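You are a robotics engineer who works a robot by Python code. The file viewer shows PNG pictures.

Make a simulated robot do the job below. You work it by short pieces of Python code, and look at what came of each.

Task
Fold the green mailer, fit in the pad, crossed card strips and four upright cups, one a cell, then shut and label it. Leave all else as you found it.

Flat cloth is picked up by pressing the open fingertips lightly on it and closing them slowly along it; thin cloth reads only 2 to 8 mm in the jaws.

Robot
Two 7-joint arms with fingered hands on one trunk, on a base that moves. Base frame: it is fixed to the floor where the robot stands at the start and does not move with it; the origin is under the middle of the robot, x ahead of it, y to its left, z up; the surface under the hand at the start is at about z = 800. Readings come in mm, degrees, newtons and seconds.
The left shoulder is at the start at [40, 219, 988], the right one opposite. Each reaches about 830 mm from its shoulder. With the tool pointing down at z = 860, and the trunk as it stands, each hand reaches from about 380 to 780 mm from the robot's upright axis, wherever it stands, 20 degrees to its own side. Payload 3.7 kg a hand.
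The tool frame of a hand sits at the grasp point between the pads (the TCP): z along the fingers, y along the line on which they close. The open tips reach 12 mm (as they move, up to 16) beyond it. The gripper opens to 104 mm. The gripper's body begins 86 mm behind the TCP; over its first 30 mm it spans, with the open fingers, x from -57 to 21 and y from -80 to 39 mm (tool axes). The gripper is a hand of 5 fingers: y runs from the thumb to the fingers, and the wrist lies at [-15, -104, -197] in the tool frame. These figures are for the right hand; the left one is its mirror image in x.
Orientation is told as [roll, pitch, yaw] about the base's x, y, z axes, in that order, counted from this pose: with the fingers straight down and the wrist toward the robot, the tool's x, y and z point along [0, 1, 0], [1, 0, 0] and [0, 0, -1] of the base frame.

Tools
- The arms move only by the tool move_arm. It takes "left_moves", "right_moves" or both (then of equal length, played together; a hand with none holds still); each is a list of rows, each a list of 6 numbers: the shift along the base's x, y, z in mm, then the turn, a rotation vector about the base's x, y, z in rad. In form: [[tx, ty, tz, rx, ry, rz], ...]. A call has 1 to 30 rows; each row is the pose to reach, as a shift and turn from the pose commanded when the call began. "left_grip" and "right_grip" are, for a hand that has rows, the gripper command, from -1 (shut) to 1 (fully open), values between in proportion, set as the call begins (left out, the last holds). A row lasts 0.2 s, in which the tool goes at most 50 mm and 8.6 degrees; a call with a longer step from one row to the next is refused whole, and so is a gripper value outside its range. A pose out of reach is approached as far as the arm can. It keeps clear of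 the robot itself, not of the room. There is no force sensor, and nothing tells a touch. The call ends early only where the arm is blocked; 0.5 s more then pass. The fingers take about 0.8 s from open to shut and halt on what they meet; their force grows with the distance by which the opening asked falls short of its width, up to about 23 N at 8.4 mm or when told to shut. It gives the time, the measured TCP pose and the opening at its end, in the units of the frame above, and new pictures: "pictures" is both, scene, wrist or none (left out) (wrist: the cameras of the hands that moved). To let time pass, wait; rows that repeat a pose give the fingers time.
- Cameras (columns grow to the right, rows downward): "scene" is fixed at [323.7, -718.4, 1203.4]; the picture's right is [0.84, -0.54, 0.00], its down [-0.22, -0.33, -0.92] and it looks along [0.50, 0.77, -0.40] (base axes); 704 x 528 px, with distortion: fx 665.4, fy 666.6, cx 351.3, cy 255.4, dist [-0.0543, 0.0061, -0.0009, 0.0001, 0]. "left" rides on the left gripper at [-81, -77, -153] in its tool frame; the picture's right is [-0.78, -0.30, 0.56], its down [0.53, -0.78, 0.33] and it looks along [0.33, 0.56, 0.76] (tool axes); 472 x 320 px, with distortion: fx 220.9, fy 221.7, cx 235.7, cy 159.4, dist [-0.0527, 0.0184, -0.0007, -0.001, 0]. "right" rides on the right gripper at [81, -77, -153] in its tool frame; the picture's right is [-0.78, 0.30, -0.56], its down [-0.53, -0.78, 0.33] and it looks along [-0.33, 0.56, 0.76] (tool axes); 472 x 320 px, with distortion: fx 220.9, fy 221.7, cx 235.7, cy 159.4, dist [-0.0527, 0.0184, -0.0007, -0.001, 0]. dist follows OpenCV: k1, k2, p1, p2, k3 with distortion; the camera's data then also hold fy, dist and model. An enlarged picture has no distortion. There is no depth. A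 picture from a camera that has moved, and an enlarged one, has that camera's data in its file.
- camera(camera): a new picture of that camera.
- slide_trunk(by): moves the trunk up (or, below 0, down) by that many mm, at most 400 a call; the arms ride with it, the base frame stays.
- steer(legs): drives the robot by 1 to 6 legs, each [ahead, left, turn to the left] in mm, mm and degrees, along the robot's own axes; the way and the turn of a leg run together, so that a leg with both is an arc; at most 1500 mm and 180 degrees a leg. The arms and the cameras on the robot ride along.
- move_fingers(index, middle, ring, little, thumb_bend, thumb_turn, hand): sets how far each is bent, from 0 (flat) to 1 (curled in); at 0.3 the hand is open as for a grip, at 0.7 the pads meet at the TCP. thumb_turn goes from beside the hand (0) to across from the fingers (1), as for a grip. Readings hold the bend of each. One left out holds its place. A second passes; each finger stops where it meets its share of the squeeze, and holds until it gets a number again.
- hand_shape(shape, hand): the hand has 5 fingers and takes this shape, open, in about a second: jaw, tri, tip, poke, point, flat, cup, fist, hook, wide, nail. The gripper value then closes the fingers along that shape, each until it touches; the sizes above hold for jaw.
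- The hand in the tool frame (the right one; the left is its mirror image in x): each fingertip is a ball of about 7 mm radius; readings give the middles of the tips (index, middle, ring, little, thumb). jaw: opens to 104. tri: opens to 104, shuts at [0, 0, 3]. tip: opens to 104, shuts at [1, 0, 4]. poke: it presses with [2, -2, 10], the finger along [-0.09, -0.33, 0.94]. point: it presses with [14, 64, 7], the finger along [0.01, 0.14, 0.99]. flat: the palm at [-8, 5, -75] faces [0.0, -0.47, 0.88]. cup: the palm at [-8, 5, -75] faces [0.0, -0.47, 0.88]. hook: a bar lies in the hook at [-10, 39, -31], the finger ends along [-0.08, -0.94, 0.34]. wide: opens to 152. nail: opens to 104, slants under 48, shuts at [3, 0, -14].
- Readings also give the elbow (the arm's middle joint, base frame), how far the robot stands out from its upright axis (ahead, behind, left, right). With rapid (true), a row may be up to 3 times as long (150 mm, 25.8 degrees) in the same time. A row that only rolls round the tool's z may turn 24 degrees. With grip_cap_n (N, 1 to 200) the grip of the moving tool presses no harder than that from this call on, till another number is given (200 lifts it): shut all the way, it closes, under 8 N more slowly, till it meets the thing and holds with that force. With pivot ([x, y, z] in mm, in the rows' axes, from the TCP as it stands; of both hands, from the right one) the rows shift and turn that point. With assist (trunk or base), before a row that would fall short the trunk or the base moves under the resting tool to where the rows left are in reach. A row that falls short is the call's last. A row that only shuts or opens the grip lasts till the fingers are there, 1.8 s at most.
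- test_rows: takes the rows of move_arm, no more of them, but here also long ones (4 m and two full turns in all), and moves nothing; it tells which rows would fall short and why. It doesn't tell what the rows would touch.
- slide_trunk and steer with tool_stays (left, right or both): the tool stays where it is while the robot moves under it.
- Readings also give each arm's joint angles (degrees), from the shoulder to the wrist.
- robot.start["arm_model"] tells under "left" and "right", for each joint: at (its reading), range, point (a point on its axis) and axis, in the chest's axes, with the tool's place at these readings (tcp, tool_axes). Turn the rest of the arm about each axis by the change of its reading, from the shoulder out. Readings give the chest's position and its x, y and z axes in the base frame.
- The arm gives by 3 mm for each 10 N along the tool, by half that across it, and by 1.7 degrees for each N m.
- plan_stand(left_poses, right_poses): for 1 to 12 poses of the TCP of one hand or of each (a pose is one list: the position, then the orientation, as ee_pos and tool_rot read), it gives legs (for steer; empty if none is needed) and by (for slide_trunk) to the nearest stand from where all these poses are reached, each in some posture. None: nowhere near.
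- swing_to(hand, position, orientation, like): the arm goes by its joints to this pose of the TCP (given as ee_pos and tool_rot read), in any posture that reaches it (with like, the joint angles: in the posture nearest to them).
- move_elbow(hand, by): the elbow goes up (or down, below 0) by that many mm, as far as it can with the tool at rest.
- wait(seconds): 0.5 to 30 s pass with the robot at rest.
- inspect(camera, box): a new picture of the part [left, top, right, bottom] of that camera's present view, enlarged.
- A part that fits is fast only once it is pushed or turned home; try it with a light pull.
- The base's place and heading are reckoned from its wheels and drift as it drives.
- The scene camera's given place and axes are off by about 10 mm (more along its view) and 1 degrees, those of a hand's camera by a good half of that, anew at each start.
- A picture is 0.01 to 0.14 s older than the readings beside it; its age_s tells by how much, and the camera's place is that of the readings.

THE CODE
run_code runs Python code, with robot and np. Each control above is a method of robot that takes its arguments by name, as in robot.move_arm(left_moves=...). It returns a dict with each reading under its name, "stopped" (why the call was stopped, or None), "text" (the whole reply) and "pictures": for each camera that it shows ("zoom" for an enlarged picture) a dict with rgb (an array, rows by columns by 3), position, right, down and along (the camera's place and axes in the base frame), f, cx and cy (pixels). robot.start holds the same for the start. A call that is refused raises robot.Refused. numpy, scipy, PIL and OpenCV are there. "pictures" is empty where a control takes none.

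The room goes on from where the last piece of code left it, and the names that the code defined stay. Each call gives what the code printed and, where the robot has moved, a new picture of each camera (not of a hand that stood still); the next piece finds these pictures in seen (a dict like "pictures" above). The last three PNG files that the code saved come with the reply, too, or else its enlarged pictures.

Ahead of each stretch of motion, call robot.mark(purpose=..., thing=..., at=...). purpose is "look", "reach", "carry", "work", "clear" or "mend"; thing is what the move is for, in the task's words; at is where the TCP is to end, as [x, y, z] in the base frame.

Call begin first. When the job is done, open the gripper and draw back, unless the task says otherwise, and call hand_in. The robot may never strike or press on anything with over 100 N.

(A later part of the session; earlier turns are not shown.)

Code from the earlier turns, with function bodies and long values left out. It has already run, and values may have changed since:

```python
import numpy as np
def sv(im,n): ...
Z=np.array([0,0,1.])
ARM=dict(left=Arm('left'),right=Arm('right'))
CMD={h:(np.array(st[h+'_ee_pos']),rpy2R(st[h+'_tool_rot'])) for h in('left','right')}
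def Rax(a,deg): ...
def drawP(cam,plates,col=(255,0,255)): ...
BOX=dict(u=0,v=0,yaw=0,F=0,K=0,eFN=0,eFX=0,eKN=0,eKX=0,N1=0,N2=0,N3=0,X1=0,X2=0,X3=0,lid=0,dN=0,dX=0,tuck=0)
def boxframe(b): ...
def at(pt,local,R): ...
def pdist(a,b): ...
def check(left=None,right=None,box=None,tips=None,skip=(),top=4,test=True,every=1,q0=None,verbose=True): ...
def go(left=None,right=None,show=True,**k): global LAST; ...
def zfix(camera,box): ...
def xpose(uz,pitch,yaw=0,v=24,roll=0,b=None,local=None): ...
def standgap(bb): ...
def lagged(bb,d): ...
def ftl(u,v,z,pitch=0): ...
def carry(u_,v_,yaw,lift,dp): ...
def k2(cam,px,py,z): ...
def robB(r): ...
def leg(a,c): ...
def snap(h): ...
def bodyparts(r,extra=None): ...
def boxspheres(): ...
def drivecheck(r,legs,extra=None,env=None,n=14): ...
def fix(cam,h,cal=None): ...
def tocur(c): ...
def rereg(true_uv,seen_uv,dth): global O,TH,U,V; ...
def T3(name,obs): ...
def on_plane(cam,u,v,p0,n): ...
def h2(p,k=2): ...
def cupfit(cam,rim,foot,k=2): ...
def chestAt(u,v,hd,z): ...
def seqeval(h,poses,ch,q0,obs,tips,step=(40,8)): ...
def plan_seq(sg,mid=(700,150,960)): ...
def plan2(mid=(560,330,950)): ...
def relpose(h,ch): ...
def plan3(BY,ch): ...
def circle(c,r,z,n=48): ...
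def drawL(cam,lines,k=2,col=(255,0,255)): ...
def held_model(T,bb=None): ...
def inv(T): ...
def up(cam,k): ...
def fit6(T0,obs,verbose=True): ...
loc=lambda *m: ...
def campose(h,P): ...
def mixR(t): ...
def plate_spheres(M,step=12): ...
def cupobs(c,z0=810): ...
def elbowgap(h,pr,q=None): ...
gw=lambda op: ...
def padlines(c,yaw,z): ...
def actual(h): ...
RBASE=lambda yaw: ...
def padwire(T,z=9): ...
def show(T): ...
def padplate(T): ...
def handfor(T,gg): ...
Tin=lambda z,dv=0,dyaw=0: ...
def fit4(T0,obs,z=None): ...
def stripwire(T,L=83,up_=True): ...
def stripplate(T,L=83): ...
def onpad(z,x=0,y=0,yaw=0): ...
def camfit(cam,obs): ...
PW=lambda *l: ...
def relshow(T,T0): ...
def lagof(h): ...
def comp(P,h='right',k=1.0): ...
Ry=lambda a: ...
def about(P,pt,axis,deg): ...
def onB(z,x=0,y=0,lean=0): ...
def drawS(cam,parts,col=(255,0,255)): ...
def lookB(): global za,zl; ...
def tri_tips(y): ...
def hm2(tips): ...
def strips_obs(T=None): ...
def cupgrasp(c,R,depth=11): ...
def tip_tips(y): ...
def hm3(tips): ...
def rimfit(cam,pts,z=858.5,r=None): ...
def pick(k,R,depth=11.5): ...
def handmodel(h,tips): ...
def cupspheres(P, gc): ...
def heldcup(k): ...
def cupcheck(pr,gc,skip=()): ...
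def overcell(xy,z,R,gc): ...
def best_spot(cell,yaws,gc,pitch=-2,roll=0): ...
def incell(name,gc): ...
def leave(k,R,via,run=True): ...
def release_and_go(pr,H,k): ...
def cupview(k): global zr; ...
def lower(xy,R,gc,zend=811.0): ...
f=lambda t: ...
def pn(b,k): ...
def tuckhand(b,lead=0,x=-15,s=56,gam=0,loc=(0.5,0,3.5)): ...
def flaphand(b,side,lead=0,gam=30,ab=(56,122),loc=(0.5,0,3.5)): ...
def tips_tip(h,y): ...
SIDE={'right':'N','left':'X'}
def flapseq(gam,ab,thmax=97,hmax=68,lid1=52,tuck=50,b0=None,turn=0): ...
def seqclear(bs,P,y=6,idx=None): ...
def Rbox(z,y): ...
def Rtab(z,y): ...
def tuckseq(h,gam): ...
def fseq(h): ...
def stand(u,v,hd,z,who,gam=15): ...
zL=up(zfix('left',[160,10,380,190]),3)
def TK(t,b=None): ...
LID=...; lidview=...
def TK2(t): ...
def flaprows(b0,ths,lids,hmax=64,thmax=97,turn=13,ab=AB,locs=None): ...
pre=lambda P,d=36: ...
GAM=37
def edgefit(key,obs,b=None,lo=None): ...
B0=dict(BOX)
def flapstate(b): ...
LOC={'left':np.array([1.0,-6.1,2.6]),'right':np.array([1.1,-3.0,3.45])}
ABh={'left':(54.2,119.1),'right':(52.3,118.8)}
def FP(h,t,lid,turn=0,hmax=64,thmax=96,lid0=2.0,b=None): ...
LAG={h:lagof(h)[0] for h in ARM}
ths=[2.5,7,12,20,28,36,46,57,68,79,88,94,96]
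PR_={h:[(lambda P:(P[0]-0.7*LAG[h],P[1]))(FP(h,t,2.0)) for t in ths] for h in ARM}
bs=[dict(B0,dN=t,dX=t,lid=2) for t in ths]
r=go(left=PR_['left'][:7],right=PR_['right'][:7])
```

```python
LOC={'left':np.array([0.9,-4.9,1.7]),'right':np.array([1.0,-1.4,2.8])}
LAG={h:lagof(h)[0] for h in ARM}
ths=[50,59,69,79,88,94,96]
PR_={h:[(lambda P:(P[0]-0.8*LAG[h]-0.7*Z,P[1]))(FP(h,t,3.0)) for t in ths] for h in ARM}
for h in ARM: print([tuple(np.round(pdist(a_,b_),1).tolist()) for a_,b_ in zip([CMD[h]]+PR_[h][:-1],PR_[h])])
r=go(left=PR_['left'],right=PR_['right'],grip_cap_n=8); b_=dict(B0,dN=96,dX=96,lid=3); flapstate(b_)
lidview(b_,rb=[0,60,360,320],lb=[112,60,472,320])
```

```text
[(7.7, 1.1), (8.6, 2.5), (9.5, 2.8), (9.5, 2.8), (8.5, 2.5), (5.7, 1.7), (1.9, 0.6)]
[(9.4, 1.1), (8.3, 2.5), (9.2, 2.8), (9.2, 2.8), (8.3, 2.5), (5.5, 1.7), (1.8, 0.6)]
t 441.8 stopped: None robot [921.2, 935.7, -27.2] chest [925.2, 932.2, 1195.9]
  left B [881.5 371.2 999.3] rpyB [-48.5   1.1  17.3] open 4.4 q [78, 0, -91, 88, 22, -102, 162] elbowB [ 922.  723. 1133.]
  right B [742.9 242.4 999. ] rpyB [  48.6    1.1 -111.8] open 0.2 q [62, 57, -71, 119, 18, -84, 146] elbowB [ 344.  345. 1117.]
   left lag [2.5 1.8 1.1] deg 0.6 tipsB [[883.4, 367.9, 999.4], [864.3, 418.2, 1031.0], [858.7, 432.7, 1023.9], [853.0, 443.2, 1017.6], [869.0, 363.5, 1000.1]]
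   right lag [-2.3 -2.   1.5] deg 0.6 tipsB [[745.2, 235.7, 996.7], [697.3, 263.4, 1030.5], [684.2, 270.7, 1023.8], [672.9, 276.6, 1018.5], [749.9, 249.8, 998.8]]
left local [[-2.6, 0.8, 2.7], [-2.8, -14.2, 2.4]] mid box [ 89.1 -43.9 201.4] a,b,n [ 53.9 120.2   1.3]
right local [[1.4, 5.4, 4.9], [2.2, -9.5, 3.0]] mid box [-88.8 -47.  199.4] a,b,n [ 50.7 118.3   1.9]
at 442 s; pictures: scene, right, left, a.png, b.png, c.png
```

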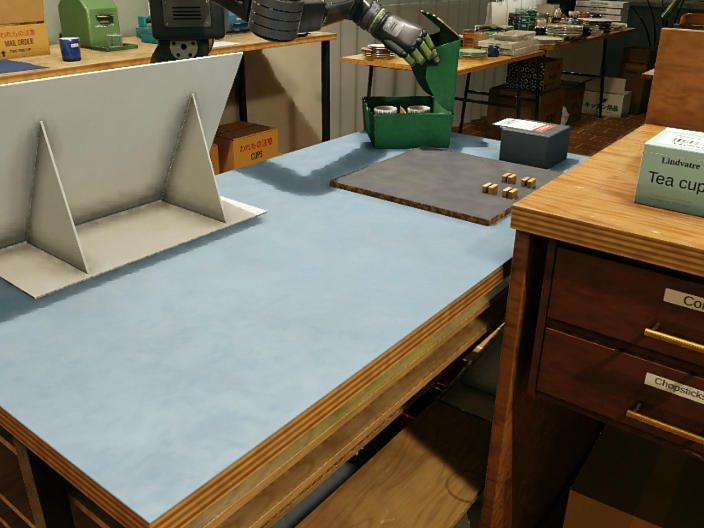

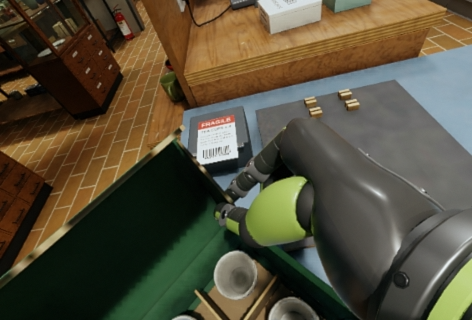

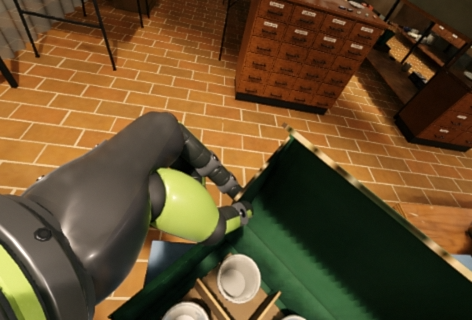

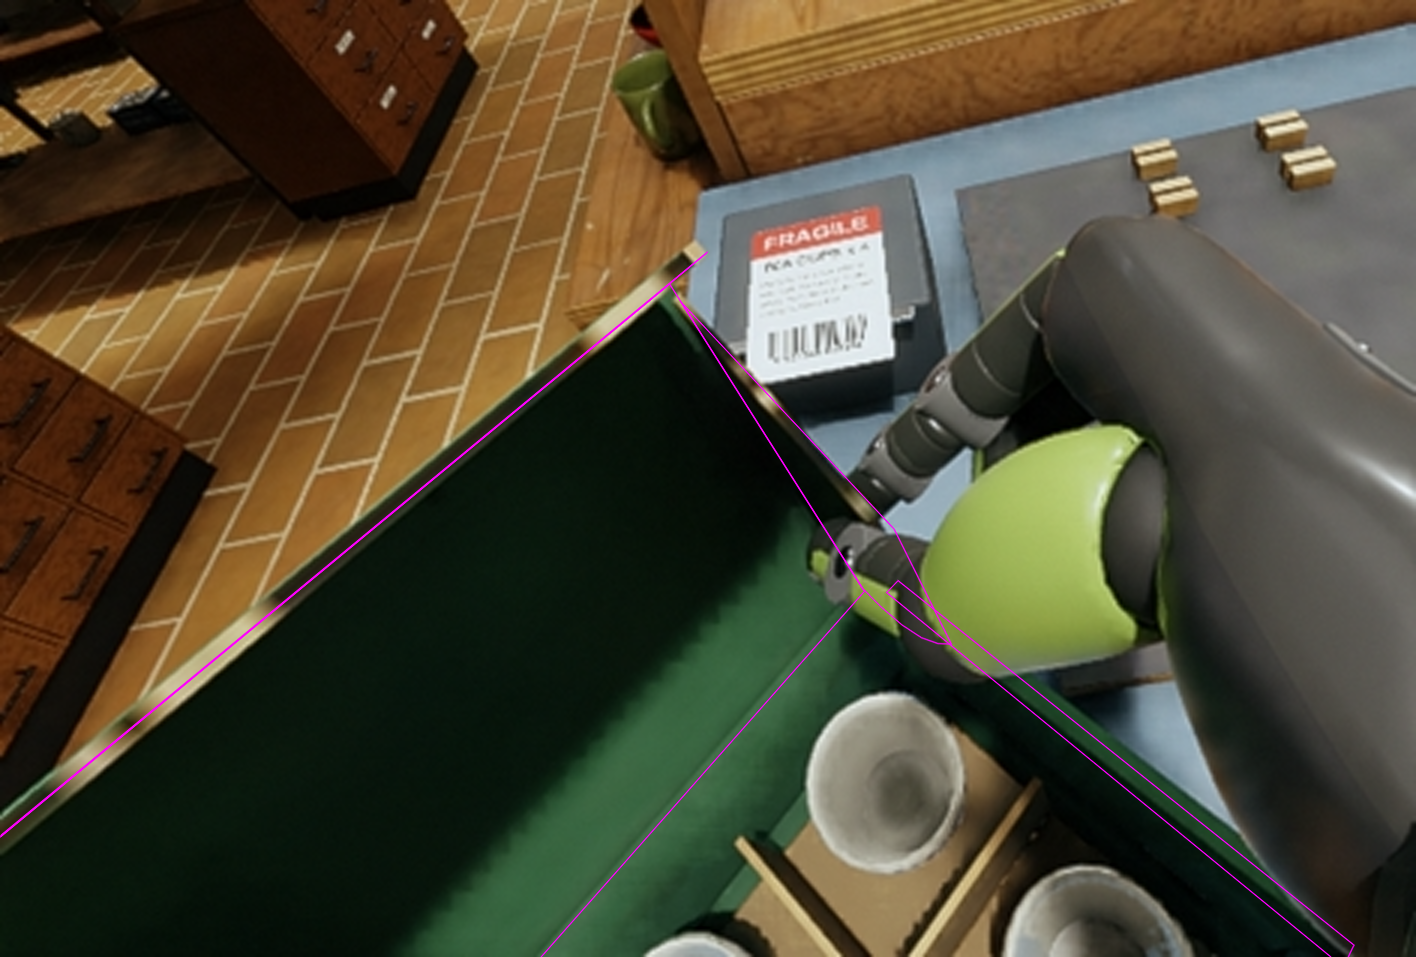

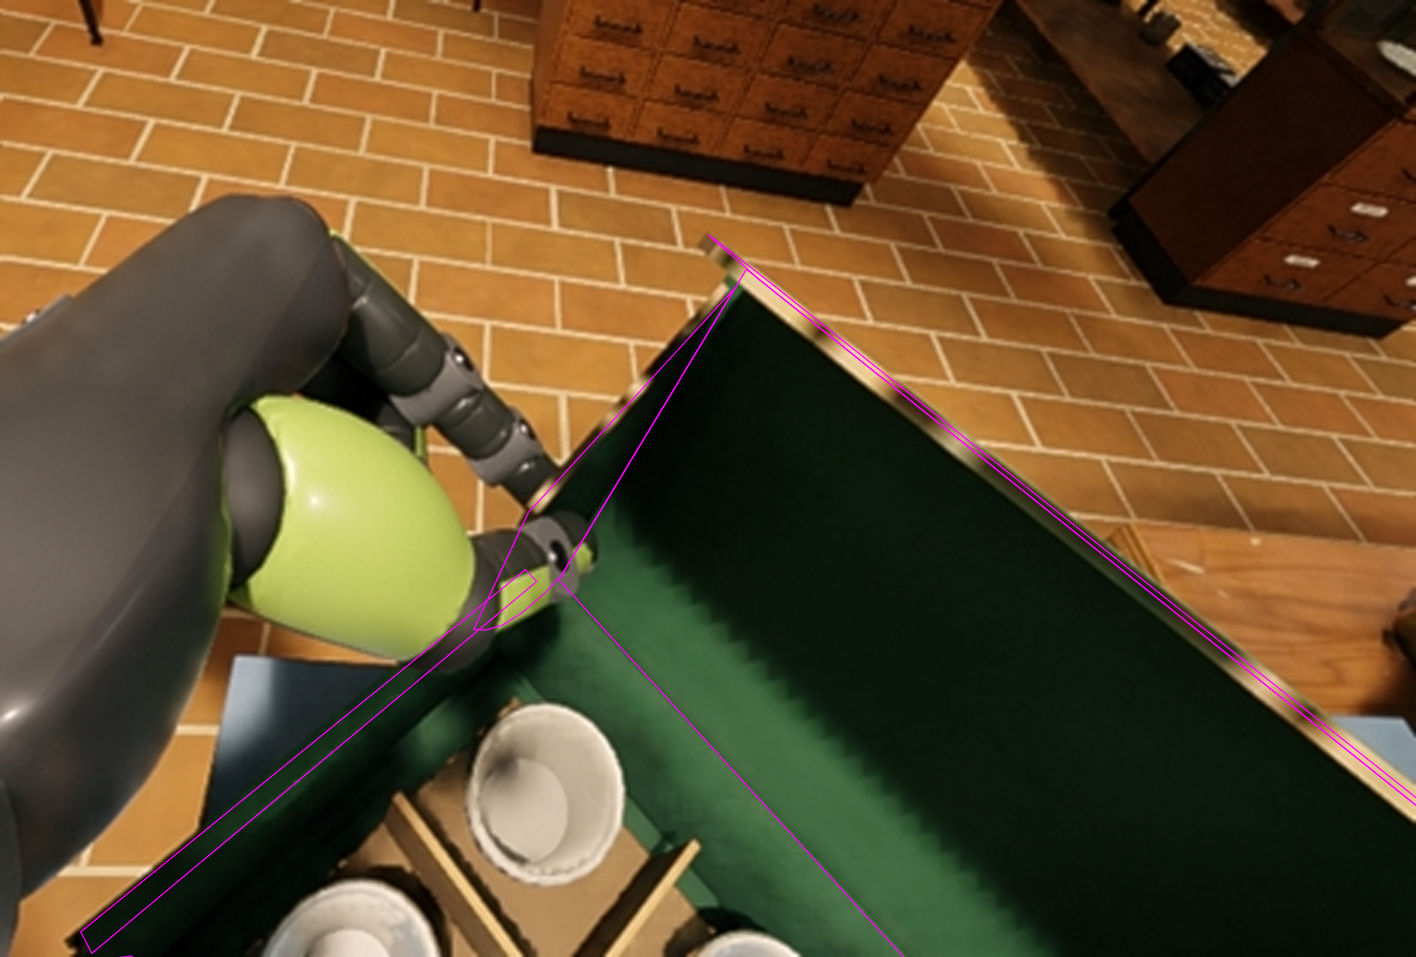

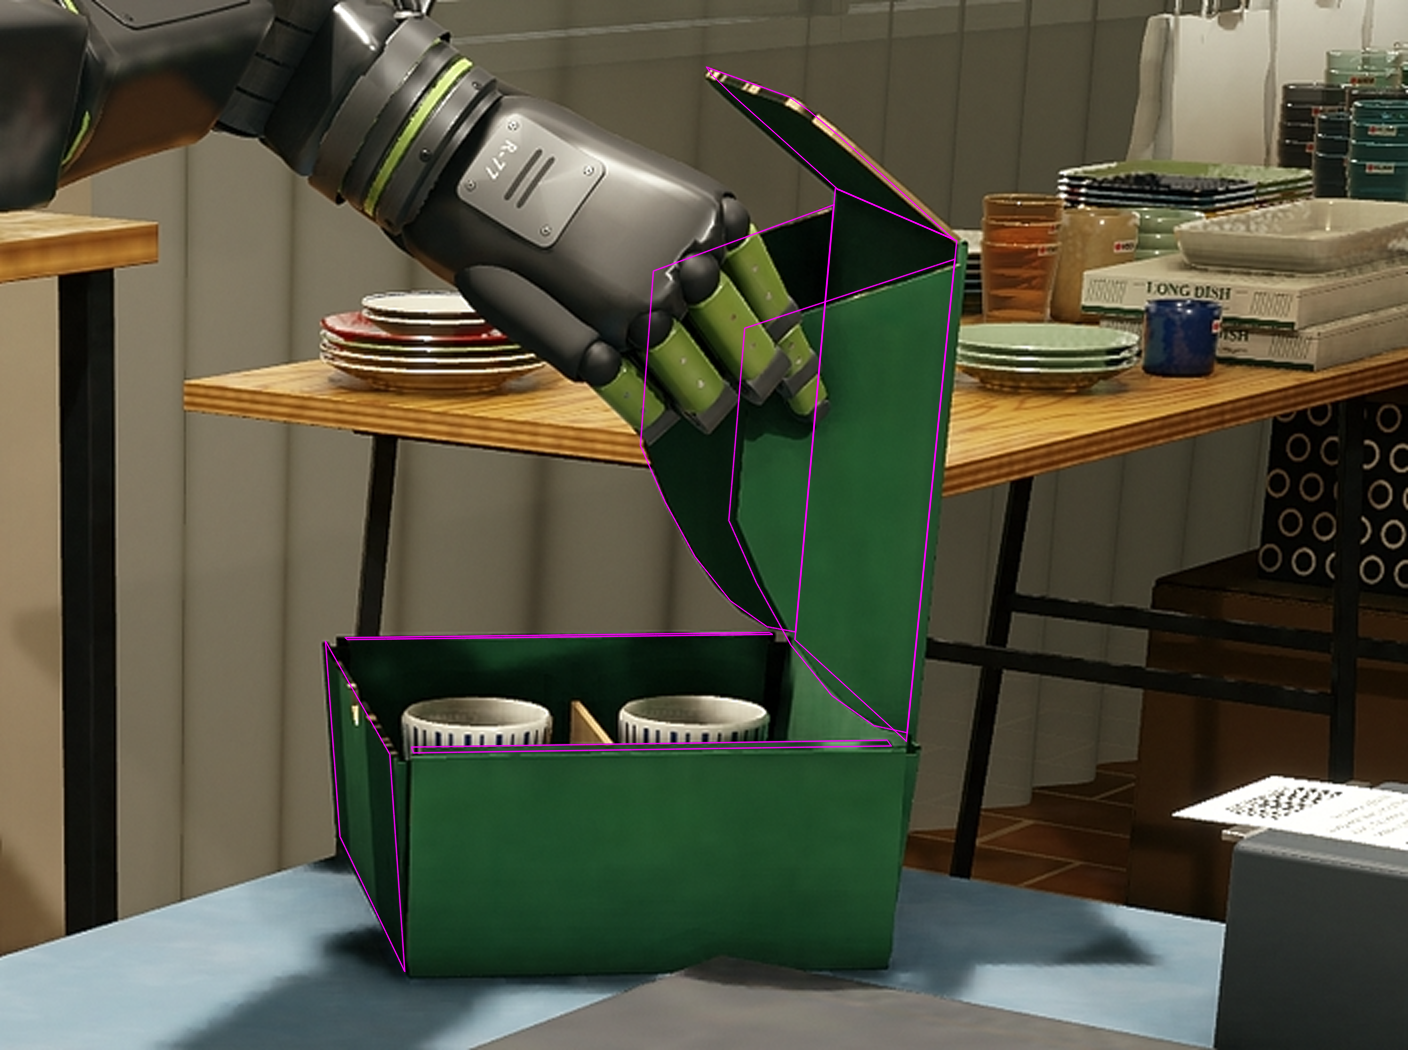

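```python
BOX.update(dN=97,dX=96,lid=3); BOX.update(u=BOX['u']+0.6,v=BOX['v']-0.6)
C0={h:CMD[h] for h in ARM}; PIN={h:np.array(LAST[h+'_fingertips'])[[0,4]].mean(0) for h in ARM}
hinge=pn(BOX,'lid')[0]; xa=boxframe(BOX)[1]; ya=boxframe(BOX)[2]
def LP(h,l,l0=3,l1=53,turn=19):
    t=(l-l0)/(l1-l0); p=C0[h][0]+C0[h][1]@PIN[h]; p=hinge+Rax(-xa,l-l0)@(p-hinge)+1.5*t*ya
    return at(p,PIN[h],Rax(-xa,turn*t)@C0[h][1])
ls=[6,12,19,26,31,33]
PR_={h:[LP(h,l) for l in ls] for h in ARM}
ls2=[36,42,48,52,53]
wl,q=check(left=[LP('left',l) for l in ls+ls2],right=[LP('right',l) for l in ls+ls2],box=[dict(BOX,lid=l) for l in ls+ls2],skip=('dN','dX'),top=4)
print(elbowgap('right',[LP('right',l) for l in ls+ls2]))
robot.mark(purpose='work',thing='mailer lid',at=LP('right',53)[0].tolist())
r=go(left=PR_['left'],right=PR_['right']); b_=dict(BOX,lid=33); flapstate(b_)
lidview(b_,rb=[0,60,360,320],lb=[112,60,472,320])
```

```text
11 rows; closest: [(11.0, 'r:thumb', 'tuck', 10), (14.6, 'l:thumb', 'tuck', 10), (17.0, 'r:palm', 'tuck', 10), (18.9, 'r:little', 'N2', 10)]
  arm: [(44.6, 'l:cam', 'r:cam', 0), (48.2, 'l:fore', 'r:fore', 1), (62.1, 'r:wrist', 'tuck', 4)]
   left q [54, 0, -98, 93, -19, -109, 170] elbow [ 884.  760. 1010.]
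   right q [34, 59, -76, 124, -29, -82, 170] elbow [ 295.  385. 1050.]
   ['every row is in reach']
[(123, 1110), (116, 1106), (108, 1100), (102, 1094), (98, 1089), (97, 1087), (95, 1084), (93, 1077), (91, 1068), (87, 1053), (86, 1050)]
t 443.5 stopped: None robot [921.1, 935.7, -27.2] chest [922.1, 934.0, 1195.1]
  left B [844.2 410.7 960.1] rpyB [-58.8  -3.6  17.5] open 3.8 q [63, 1, -92, 96, -4, -110, 165] elbowB [ 903.  746. 1046.]
  right B [706.8 283.6 961.4] rpyB [  59.3   -3.8 -112. ] open 0.2 q [49, 62, -77, 128, -9, -83, 162] elbowB [ 306.  364. 1089.]
   left lag [2.1 1.3 3.4] deg 0.6 tipsB [[847.6, 408.6, 960.3], [823.4, 461.7, 982.1], [819.0, 474.9, 972.3], [814.2, 484.4, 963.8], [831.4, 403.9, 958.3]]
   right lag [-1.8 -0.5  3.8] deg 0.9 tipsB [[709.3, 276.7, 960.5], [657.4, 308.5, 982.7], [645.5, 314.6, 973.2], [635.0, 319.5, 965.6], [713.5, 291.3, 960.4]]
left local [[-1.6, 2.6, 2.6], [-0.6, -14.3, 2.8]] mid box [ 89.6  11.6 160.9] a,b,n [ 54.6 121.1   0.7]
right local [[1.4, 5.4, 4.9], [1.4, -9.7, 3.1]] mid box [-87.5   8.6 162. ] a,b,n [ 51.7 120.7   2.3]
at 443 s; pictures: scene, right, left, a.png, b.png, c.png
```

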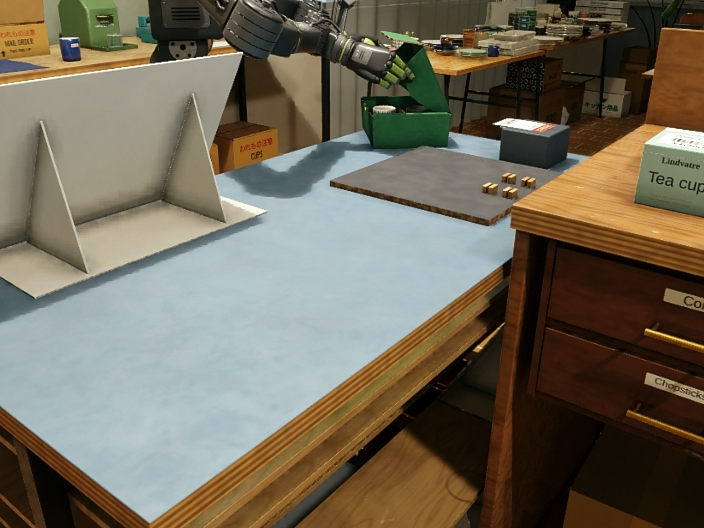

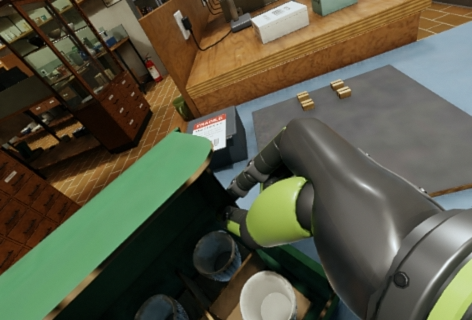

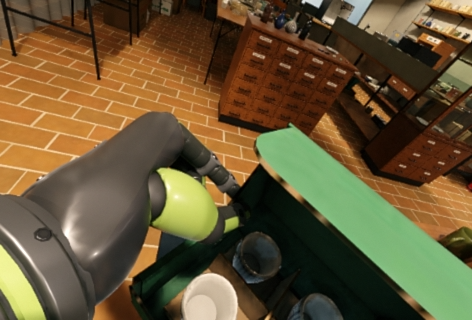

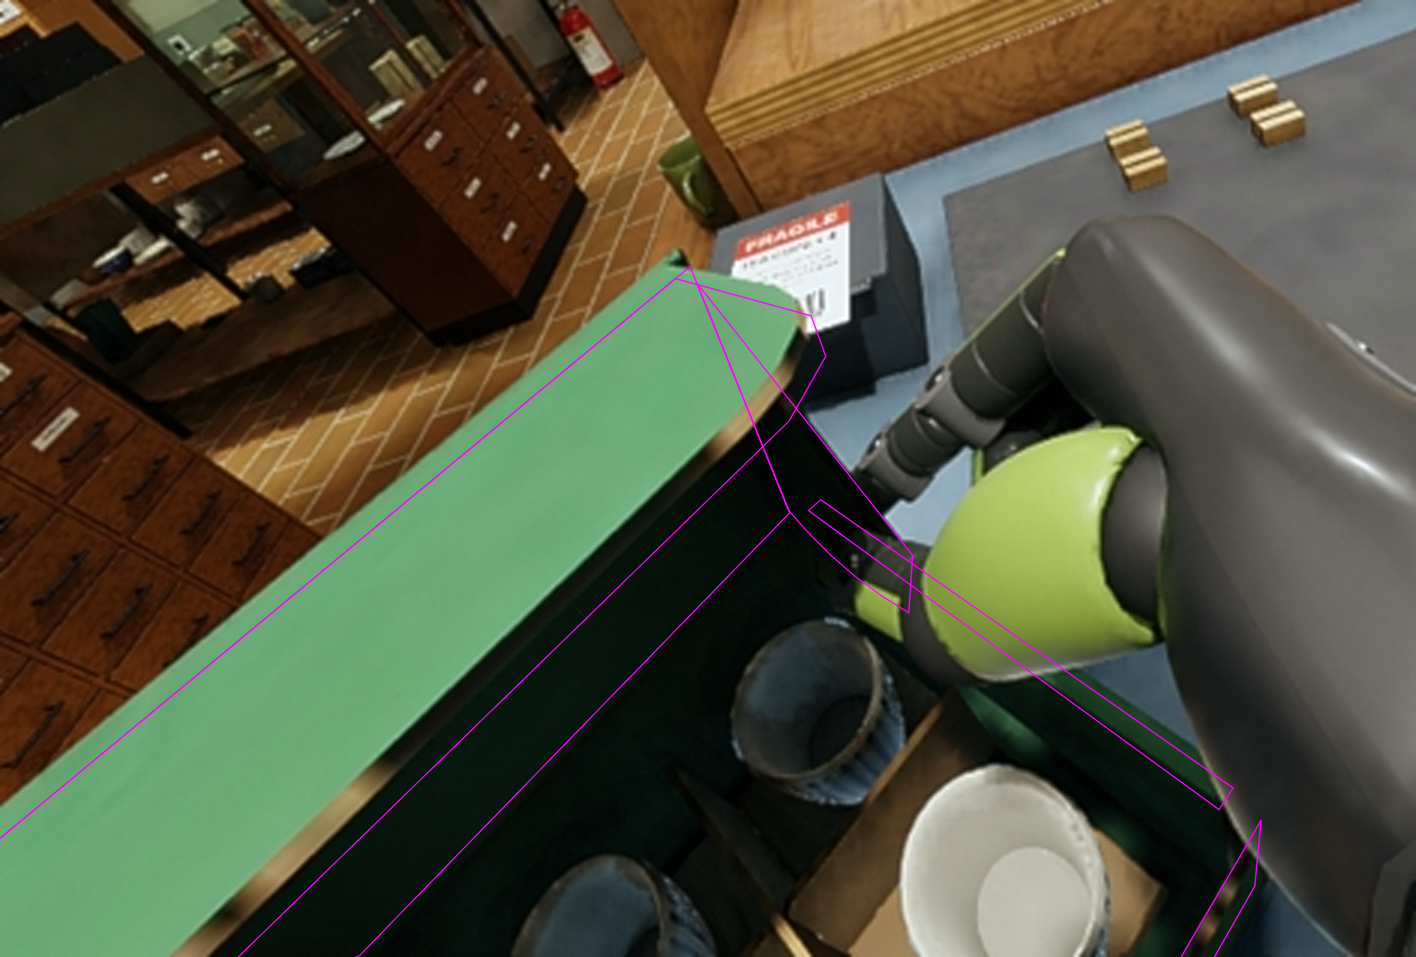

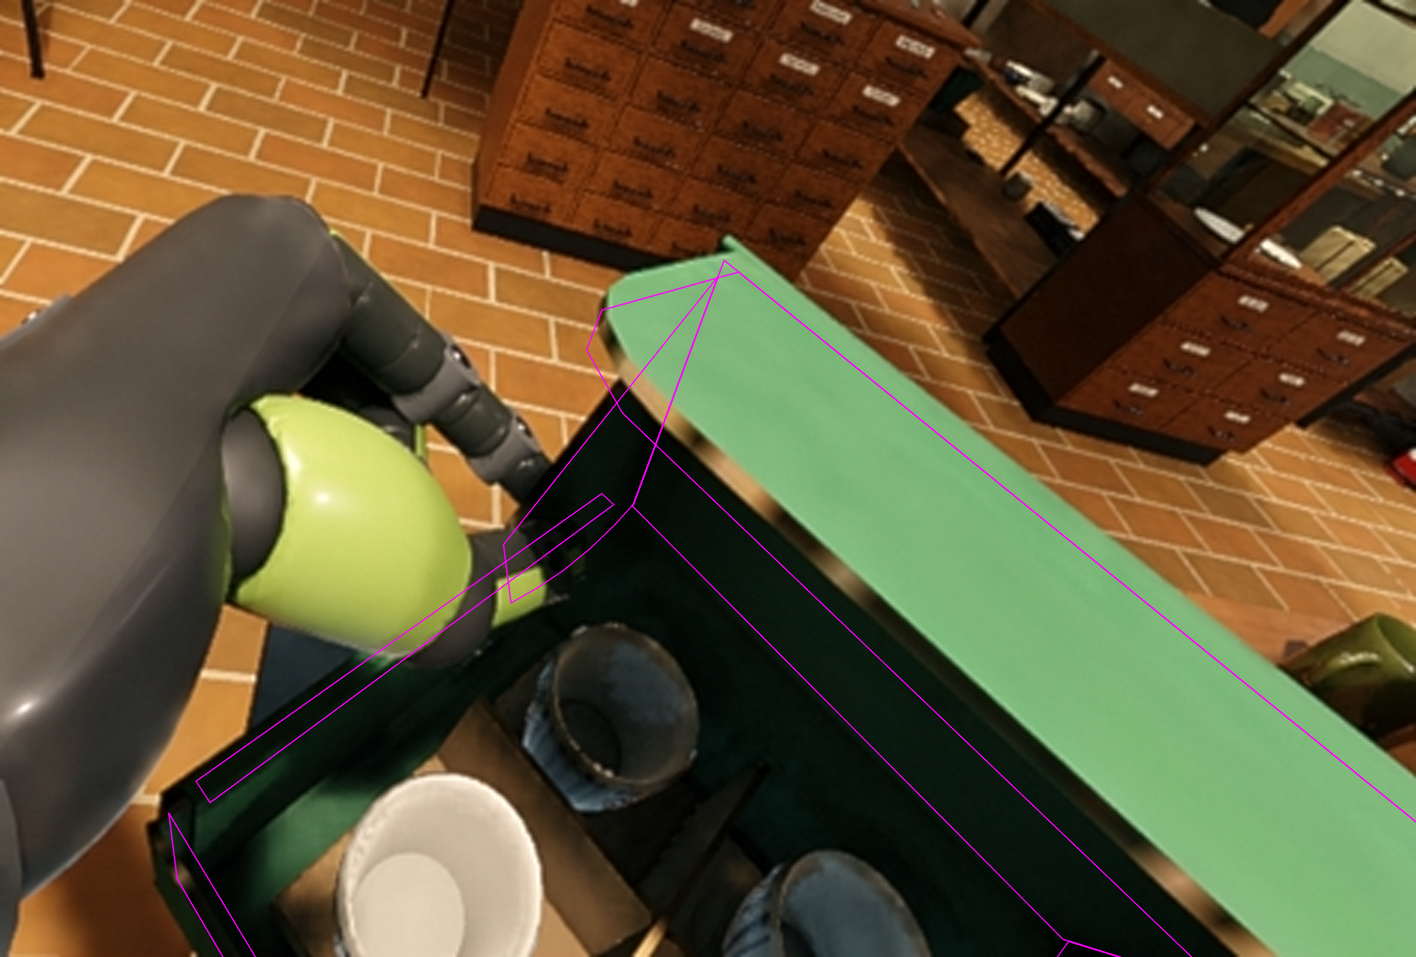

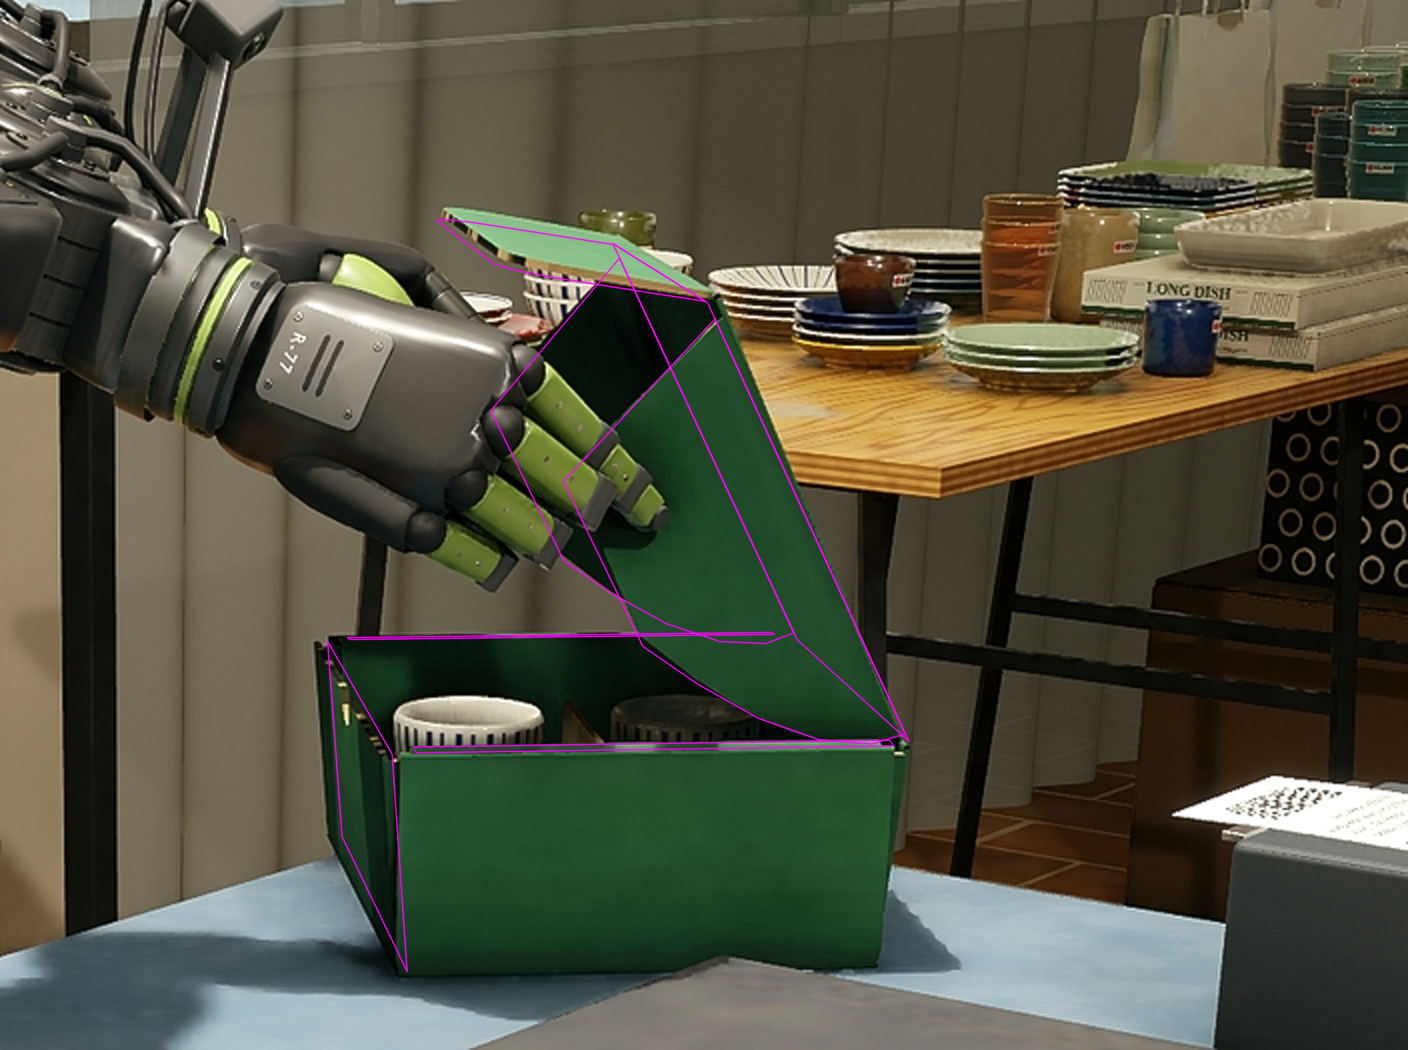

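```python
def boost(im,g=0.45): return (255*(im/255.)**g).astype(np.uint8)
sv(up(zfix('scene',[410,92,455,122]),2)['rgb'],'a.png')
z_=up(zfix('right',[110,190,290,320]),3); sv(boost(z_['rgb']),'b.png')
z_=up(zfix('left',[182,190,362,320]),3); sv(boost(z_['rgb']),'c.png')
```

```text
at 443 s; pictures: a.png, b.png, c.png
```

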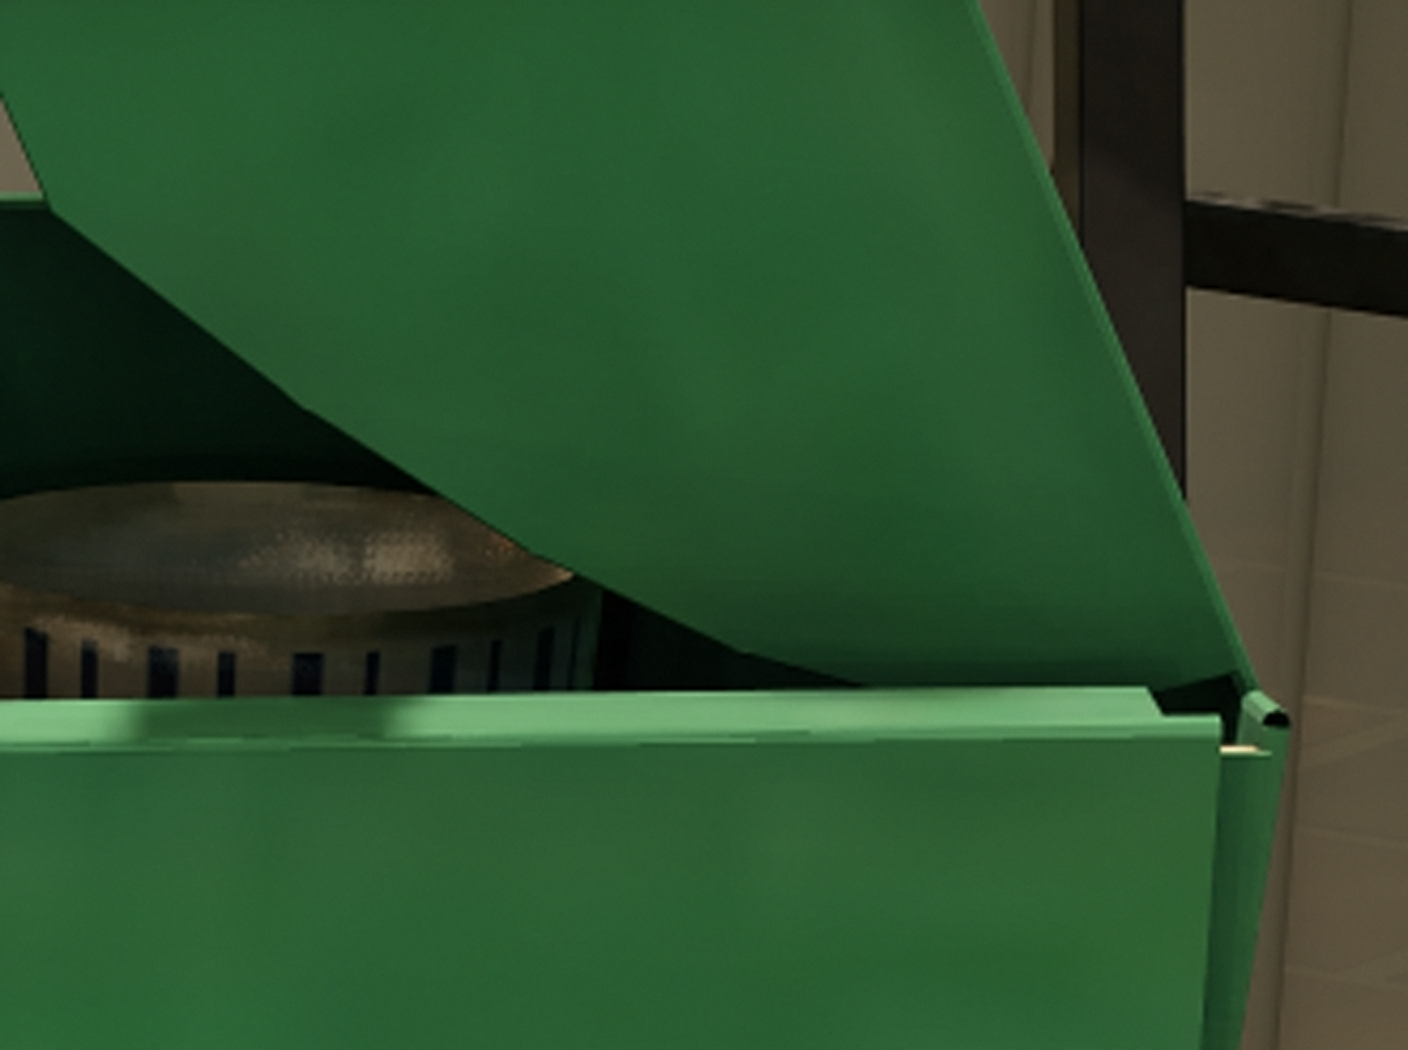

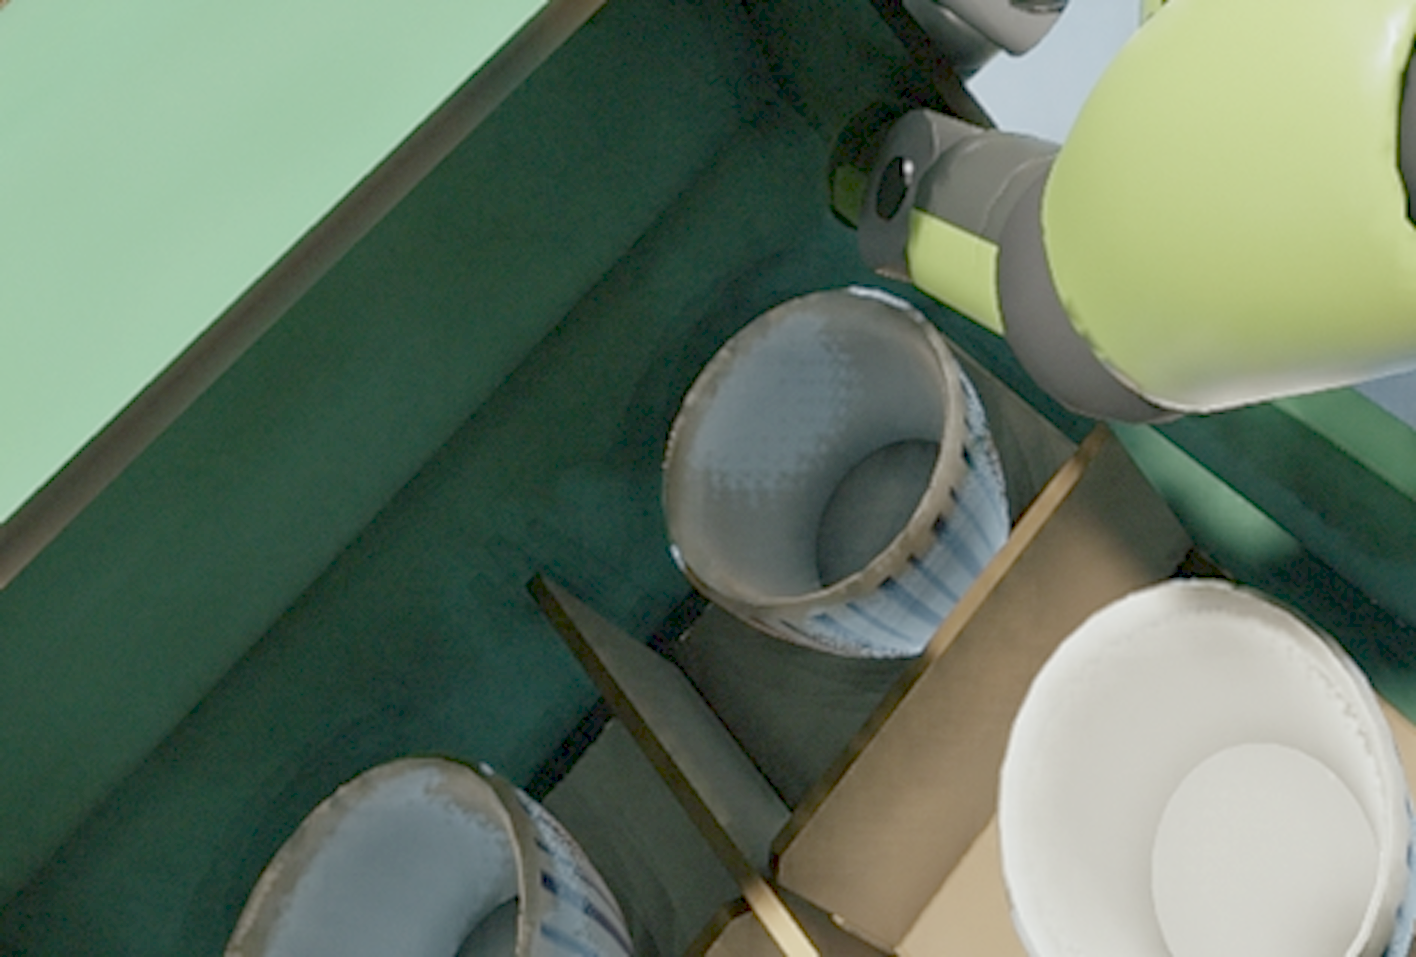

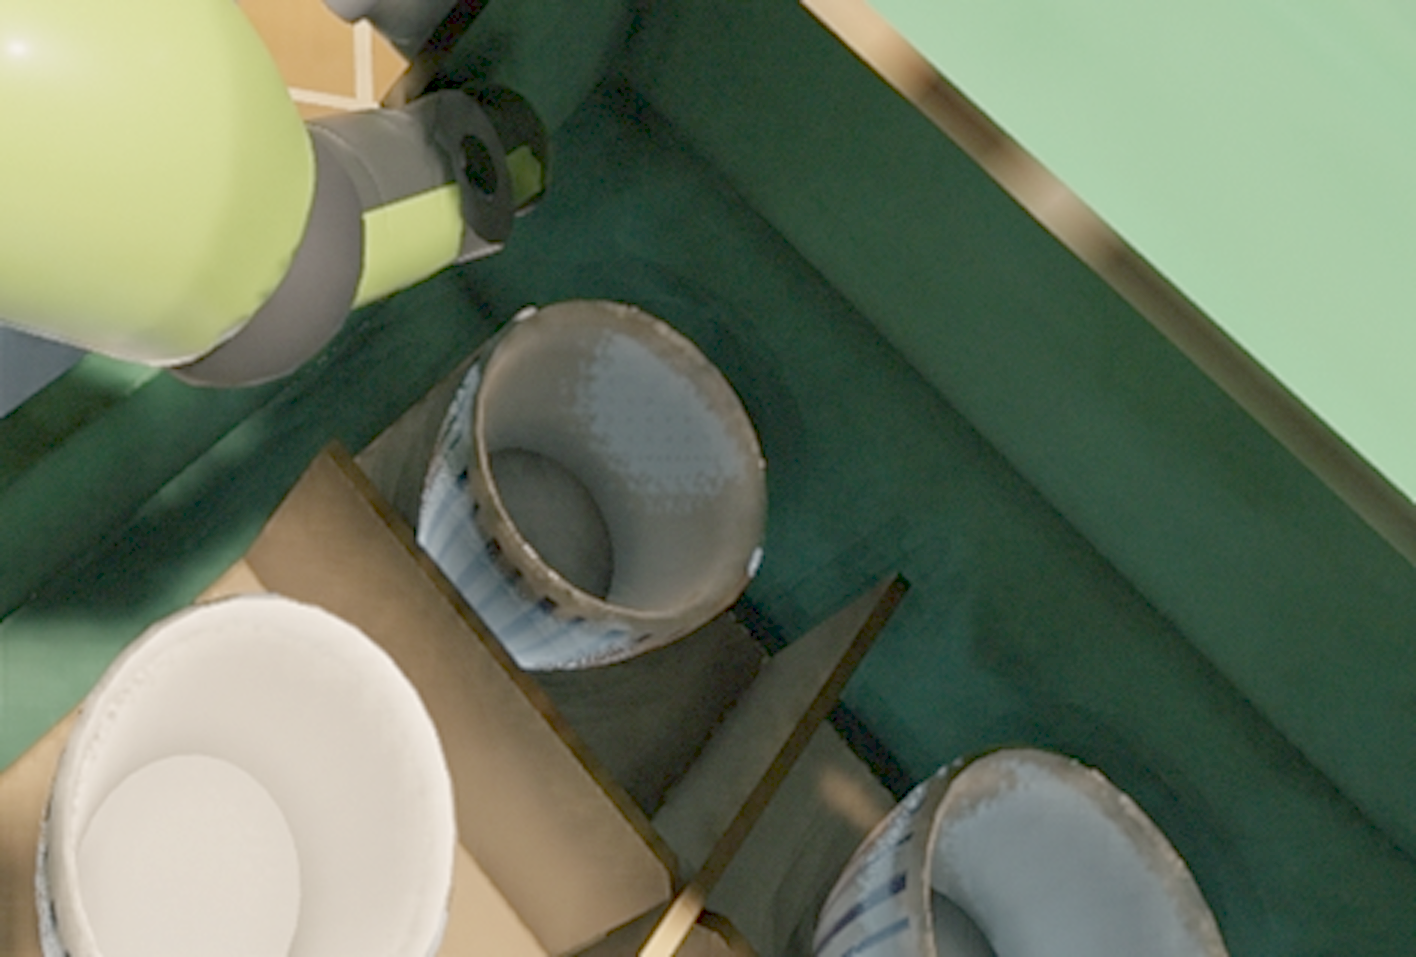

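```python
ls2=[37,43,49,53.5,55]
PR_={h:[(lambda P,t:(P[0]-2.5*min(1,t)*Z,P[1]))(LP(h,l,l1=55,turn=21),(l-33)/10) for l in ls2] for h in ARM}
wl,q=check(left=PR_['left'],right=PR_['right'],box=[dict(BOX,lid=l) for l in ls2],skip=('dN','dX'),top=4)
r=go(left=PR_['left'],right=PR_['right']); b_=dict(BOX,lid=54); flapstate(b_)
lidview(b_,rb=[0,60,360,320],lb=[112,60,472,320]); sv(drawP(dict(zR,rgb=boost(zR['rgb'],0.6)),LID(b_))['rgb'],'a.png'); sv(drawP(dict(zL,rgb=boost(zL['rgb'],0.6)),LID(b_))['rgb'],'b.png')
```

```text
5 rows; closest: [(12.4, 'r:little', 'N1', 4), (12.4, 'r:little', 'N2', 4), (13.0, 'l:little', 'X1', 4), (13.1, 'r:thumb', 'tuck', 4)]
  arm: [(44.6, 'l:cam', 'r:cam', 0), (48.2, 'l:fore', 'r:fore', 0)]
   left q [52, 0, -98, 91, -23, -107, 170] elbow [876. 768. 999.]
   right q [29, 58, -71, 122, -34, -80, 170] elbow [ 290.  398. 1035.]
   ['every row is in reach']
t 445.0 stopped: None robot [921.2, 935.7, -27.2] chest [923.5, 933.7, 1194.5]
  left B [827.9 427.4 910.9] rpyB [-67.5  -7.7  18.6] open 5.1 q [47, 0, -93, 91, -29, -106, 165] elbowB [868. 781. 981.]
  right B [692.9 299.5 914.2] rpyB [  68.    -7.8 -112.7] open 1.1 q [27, 58, -70, 123, -34, -80, 170] elbowB [ 287.  402. 1035.]
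   left lag [1.2 1.3 1.5] deg 0.8 tipsB [[831.2, 423.9, 912.5], [804.9, 480.4, 924.0], [801.6, 492.3, 912.2], [797.9, 500.6, 902.2], [815.3, 420.1, 907.7]]
   right lag [-0.1 -1.5  2.8] deg 0.7 tipsB [[695.3, 291.7, 916.2], [641.5, 326.3, 926.6], [630.8, 331.1, 915.2], [621.3, 334.9, 905.9], [700.1, 308.5, 911.6]]
left local [[-2.9, 2.2, 3.5], [0.0, -14.6, 3.2]] mid box [ 88.3  34.3 111.7] a,b,n [ 59.6 117.3   1.4]
right local [[3.0, 6.5, 4.4], [0.2, -11.3, 3.3]] mid box [-86.6  29.8 115.5] a,b,n [ 54.1 116.5   2.8]
at 445 s; pictures: scene, right, left, c.png, a.png, b.png
```

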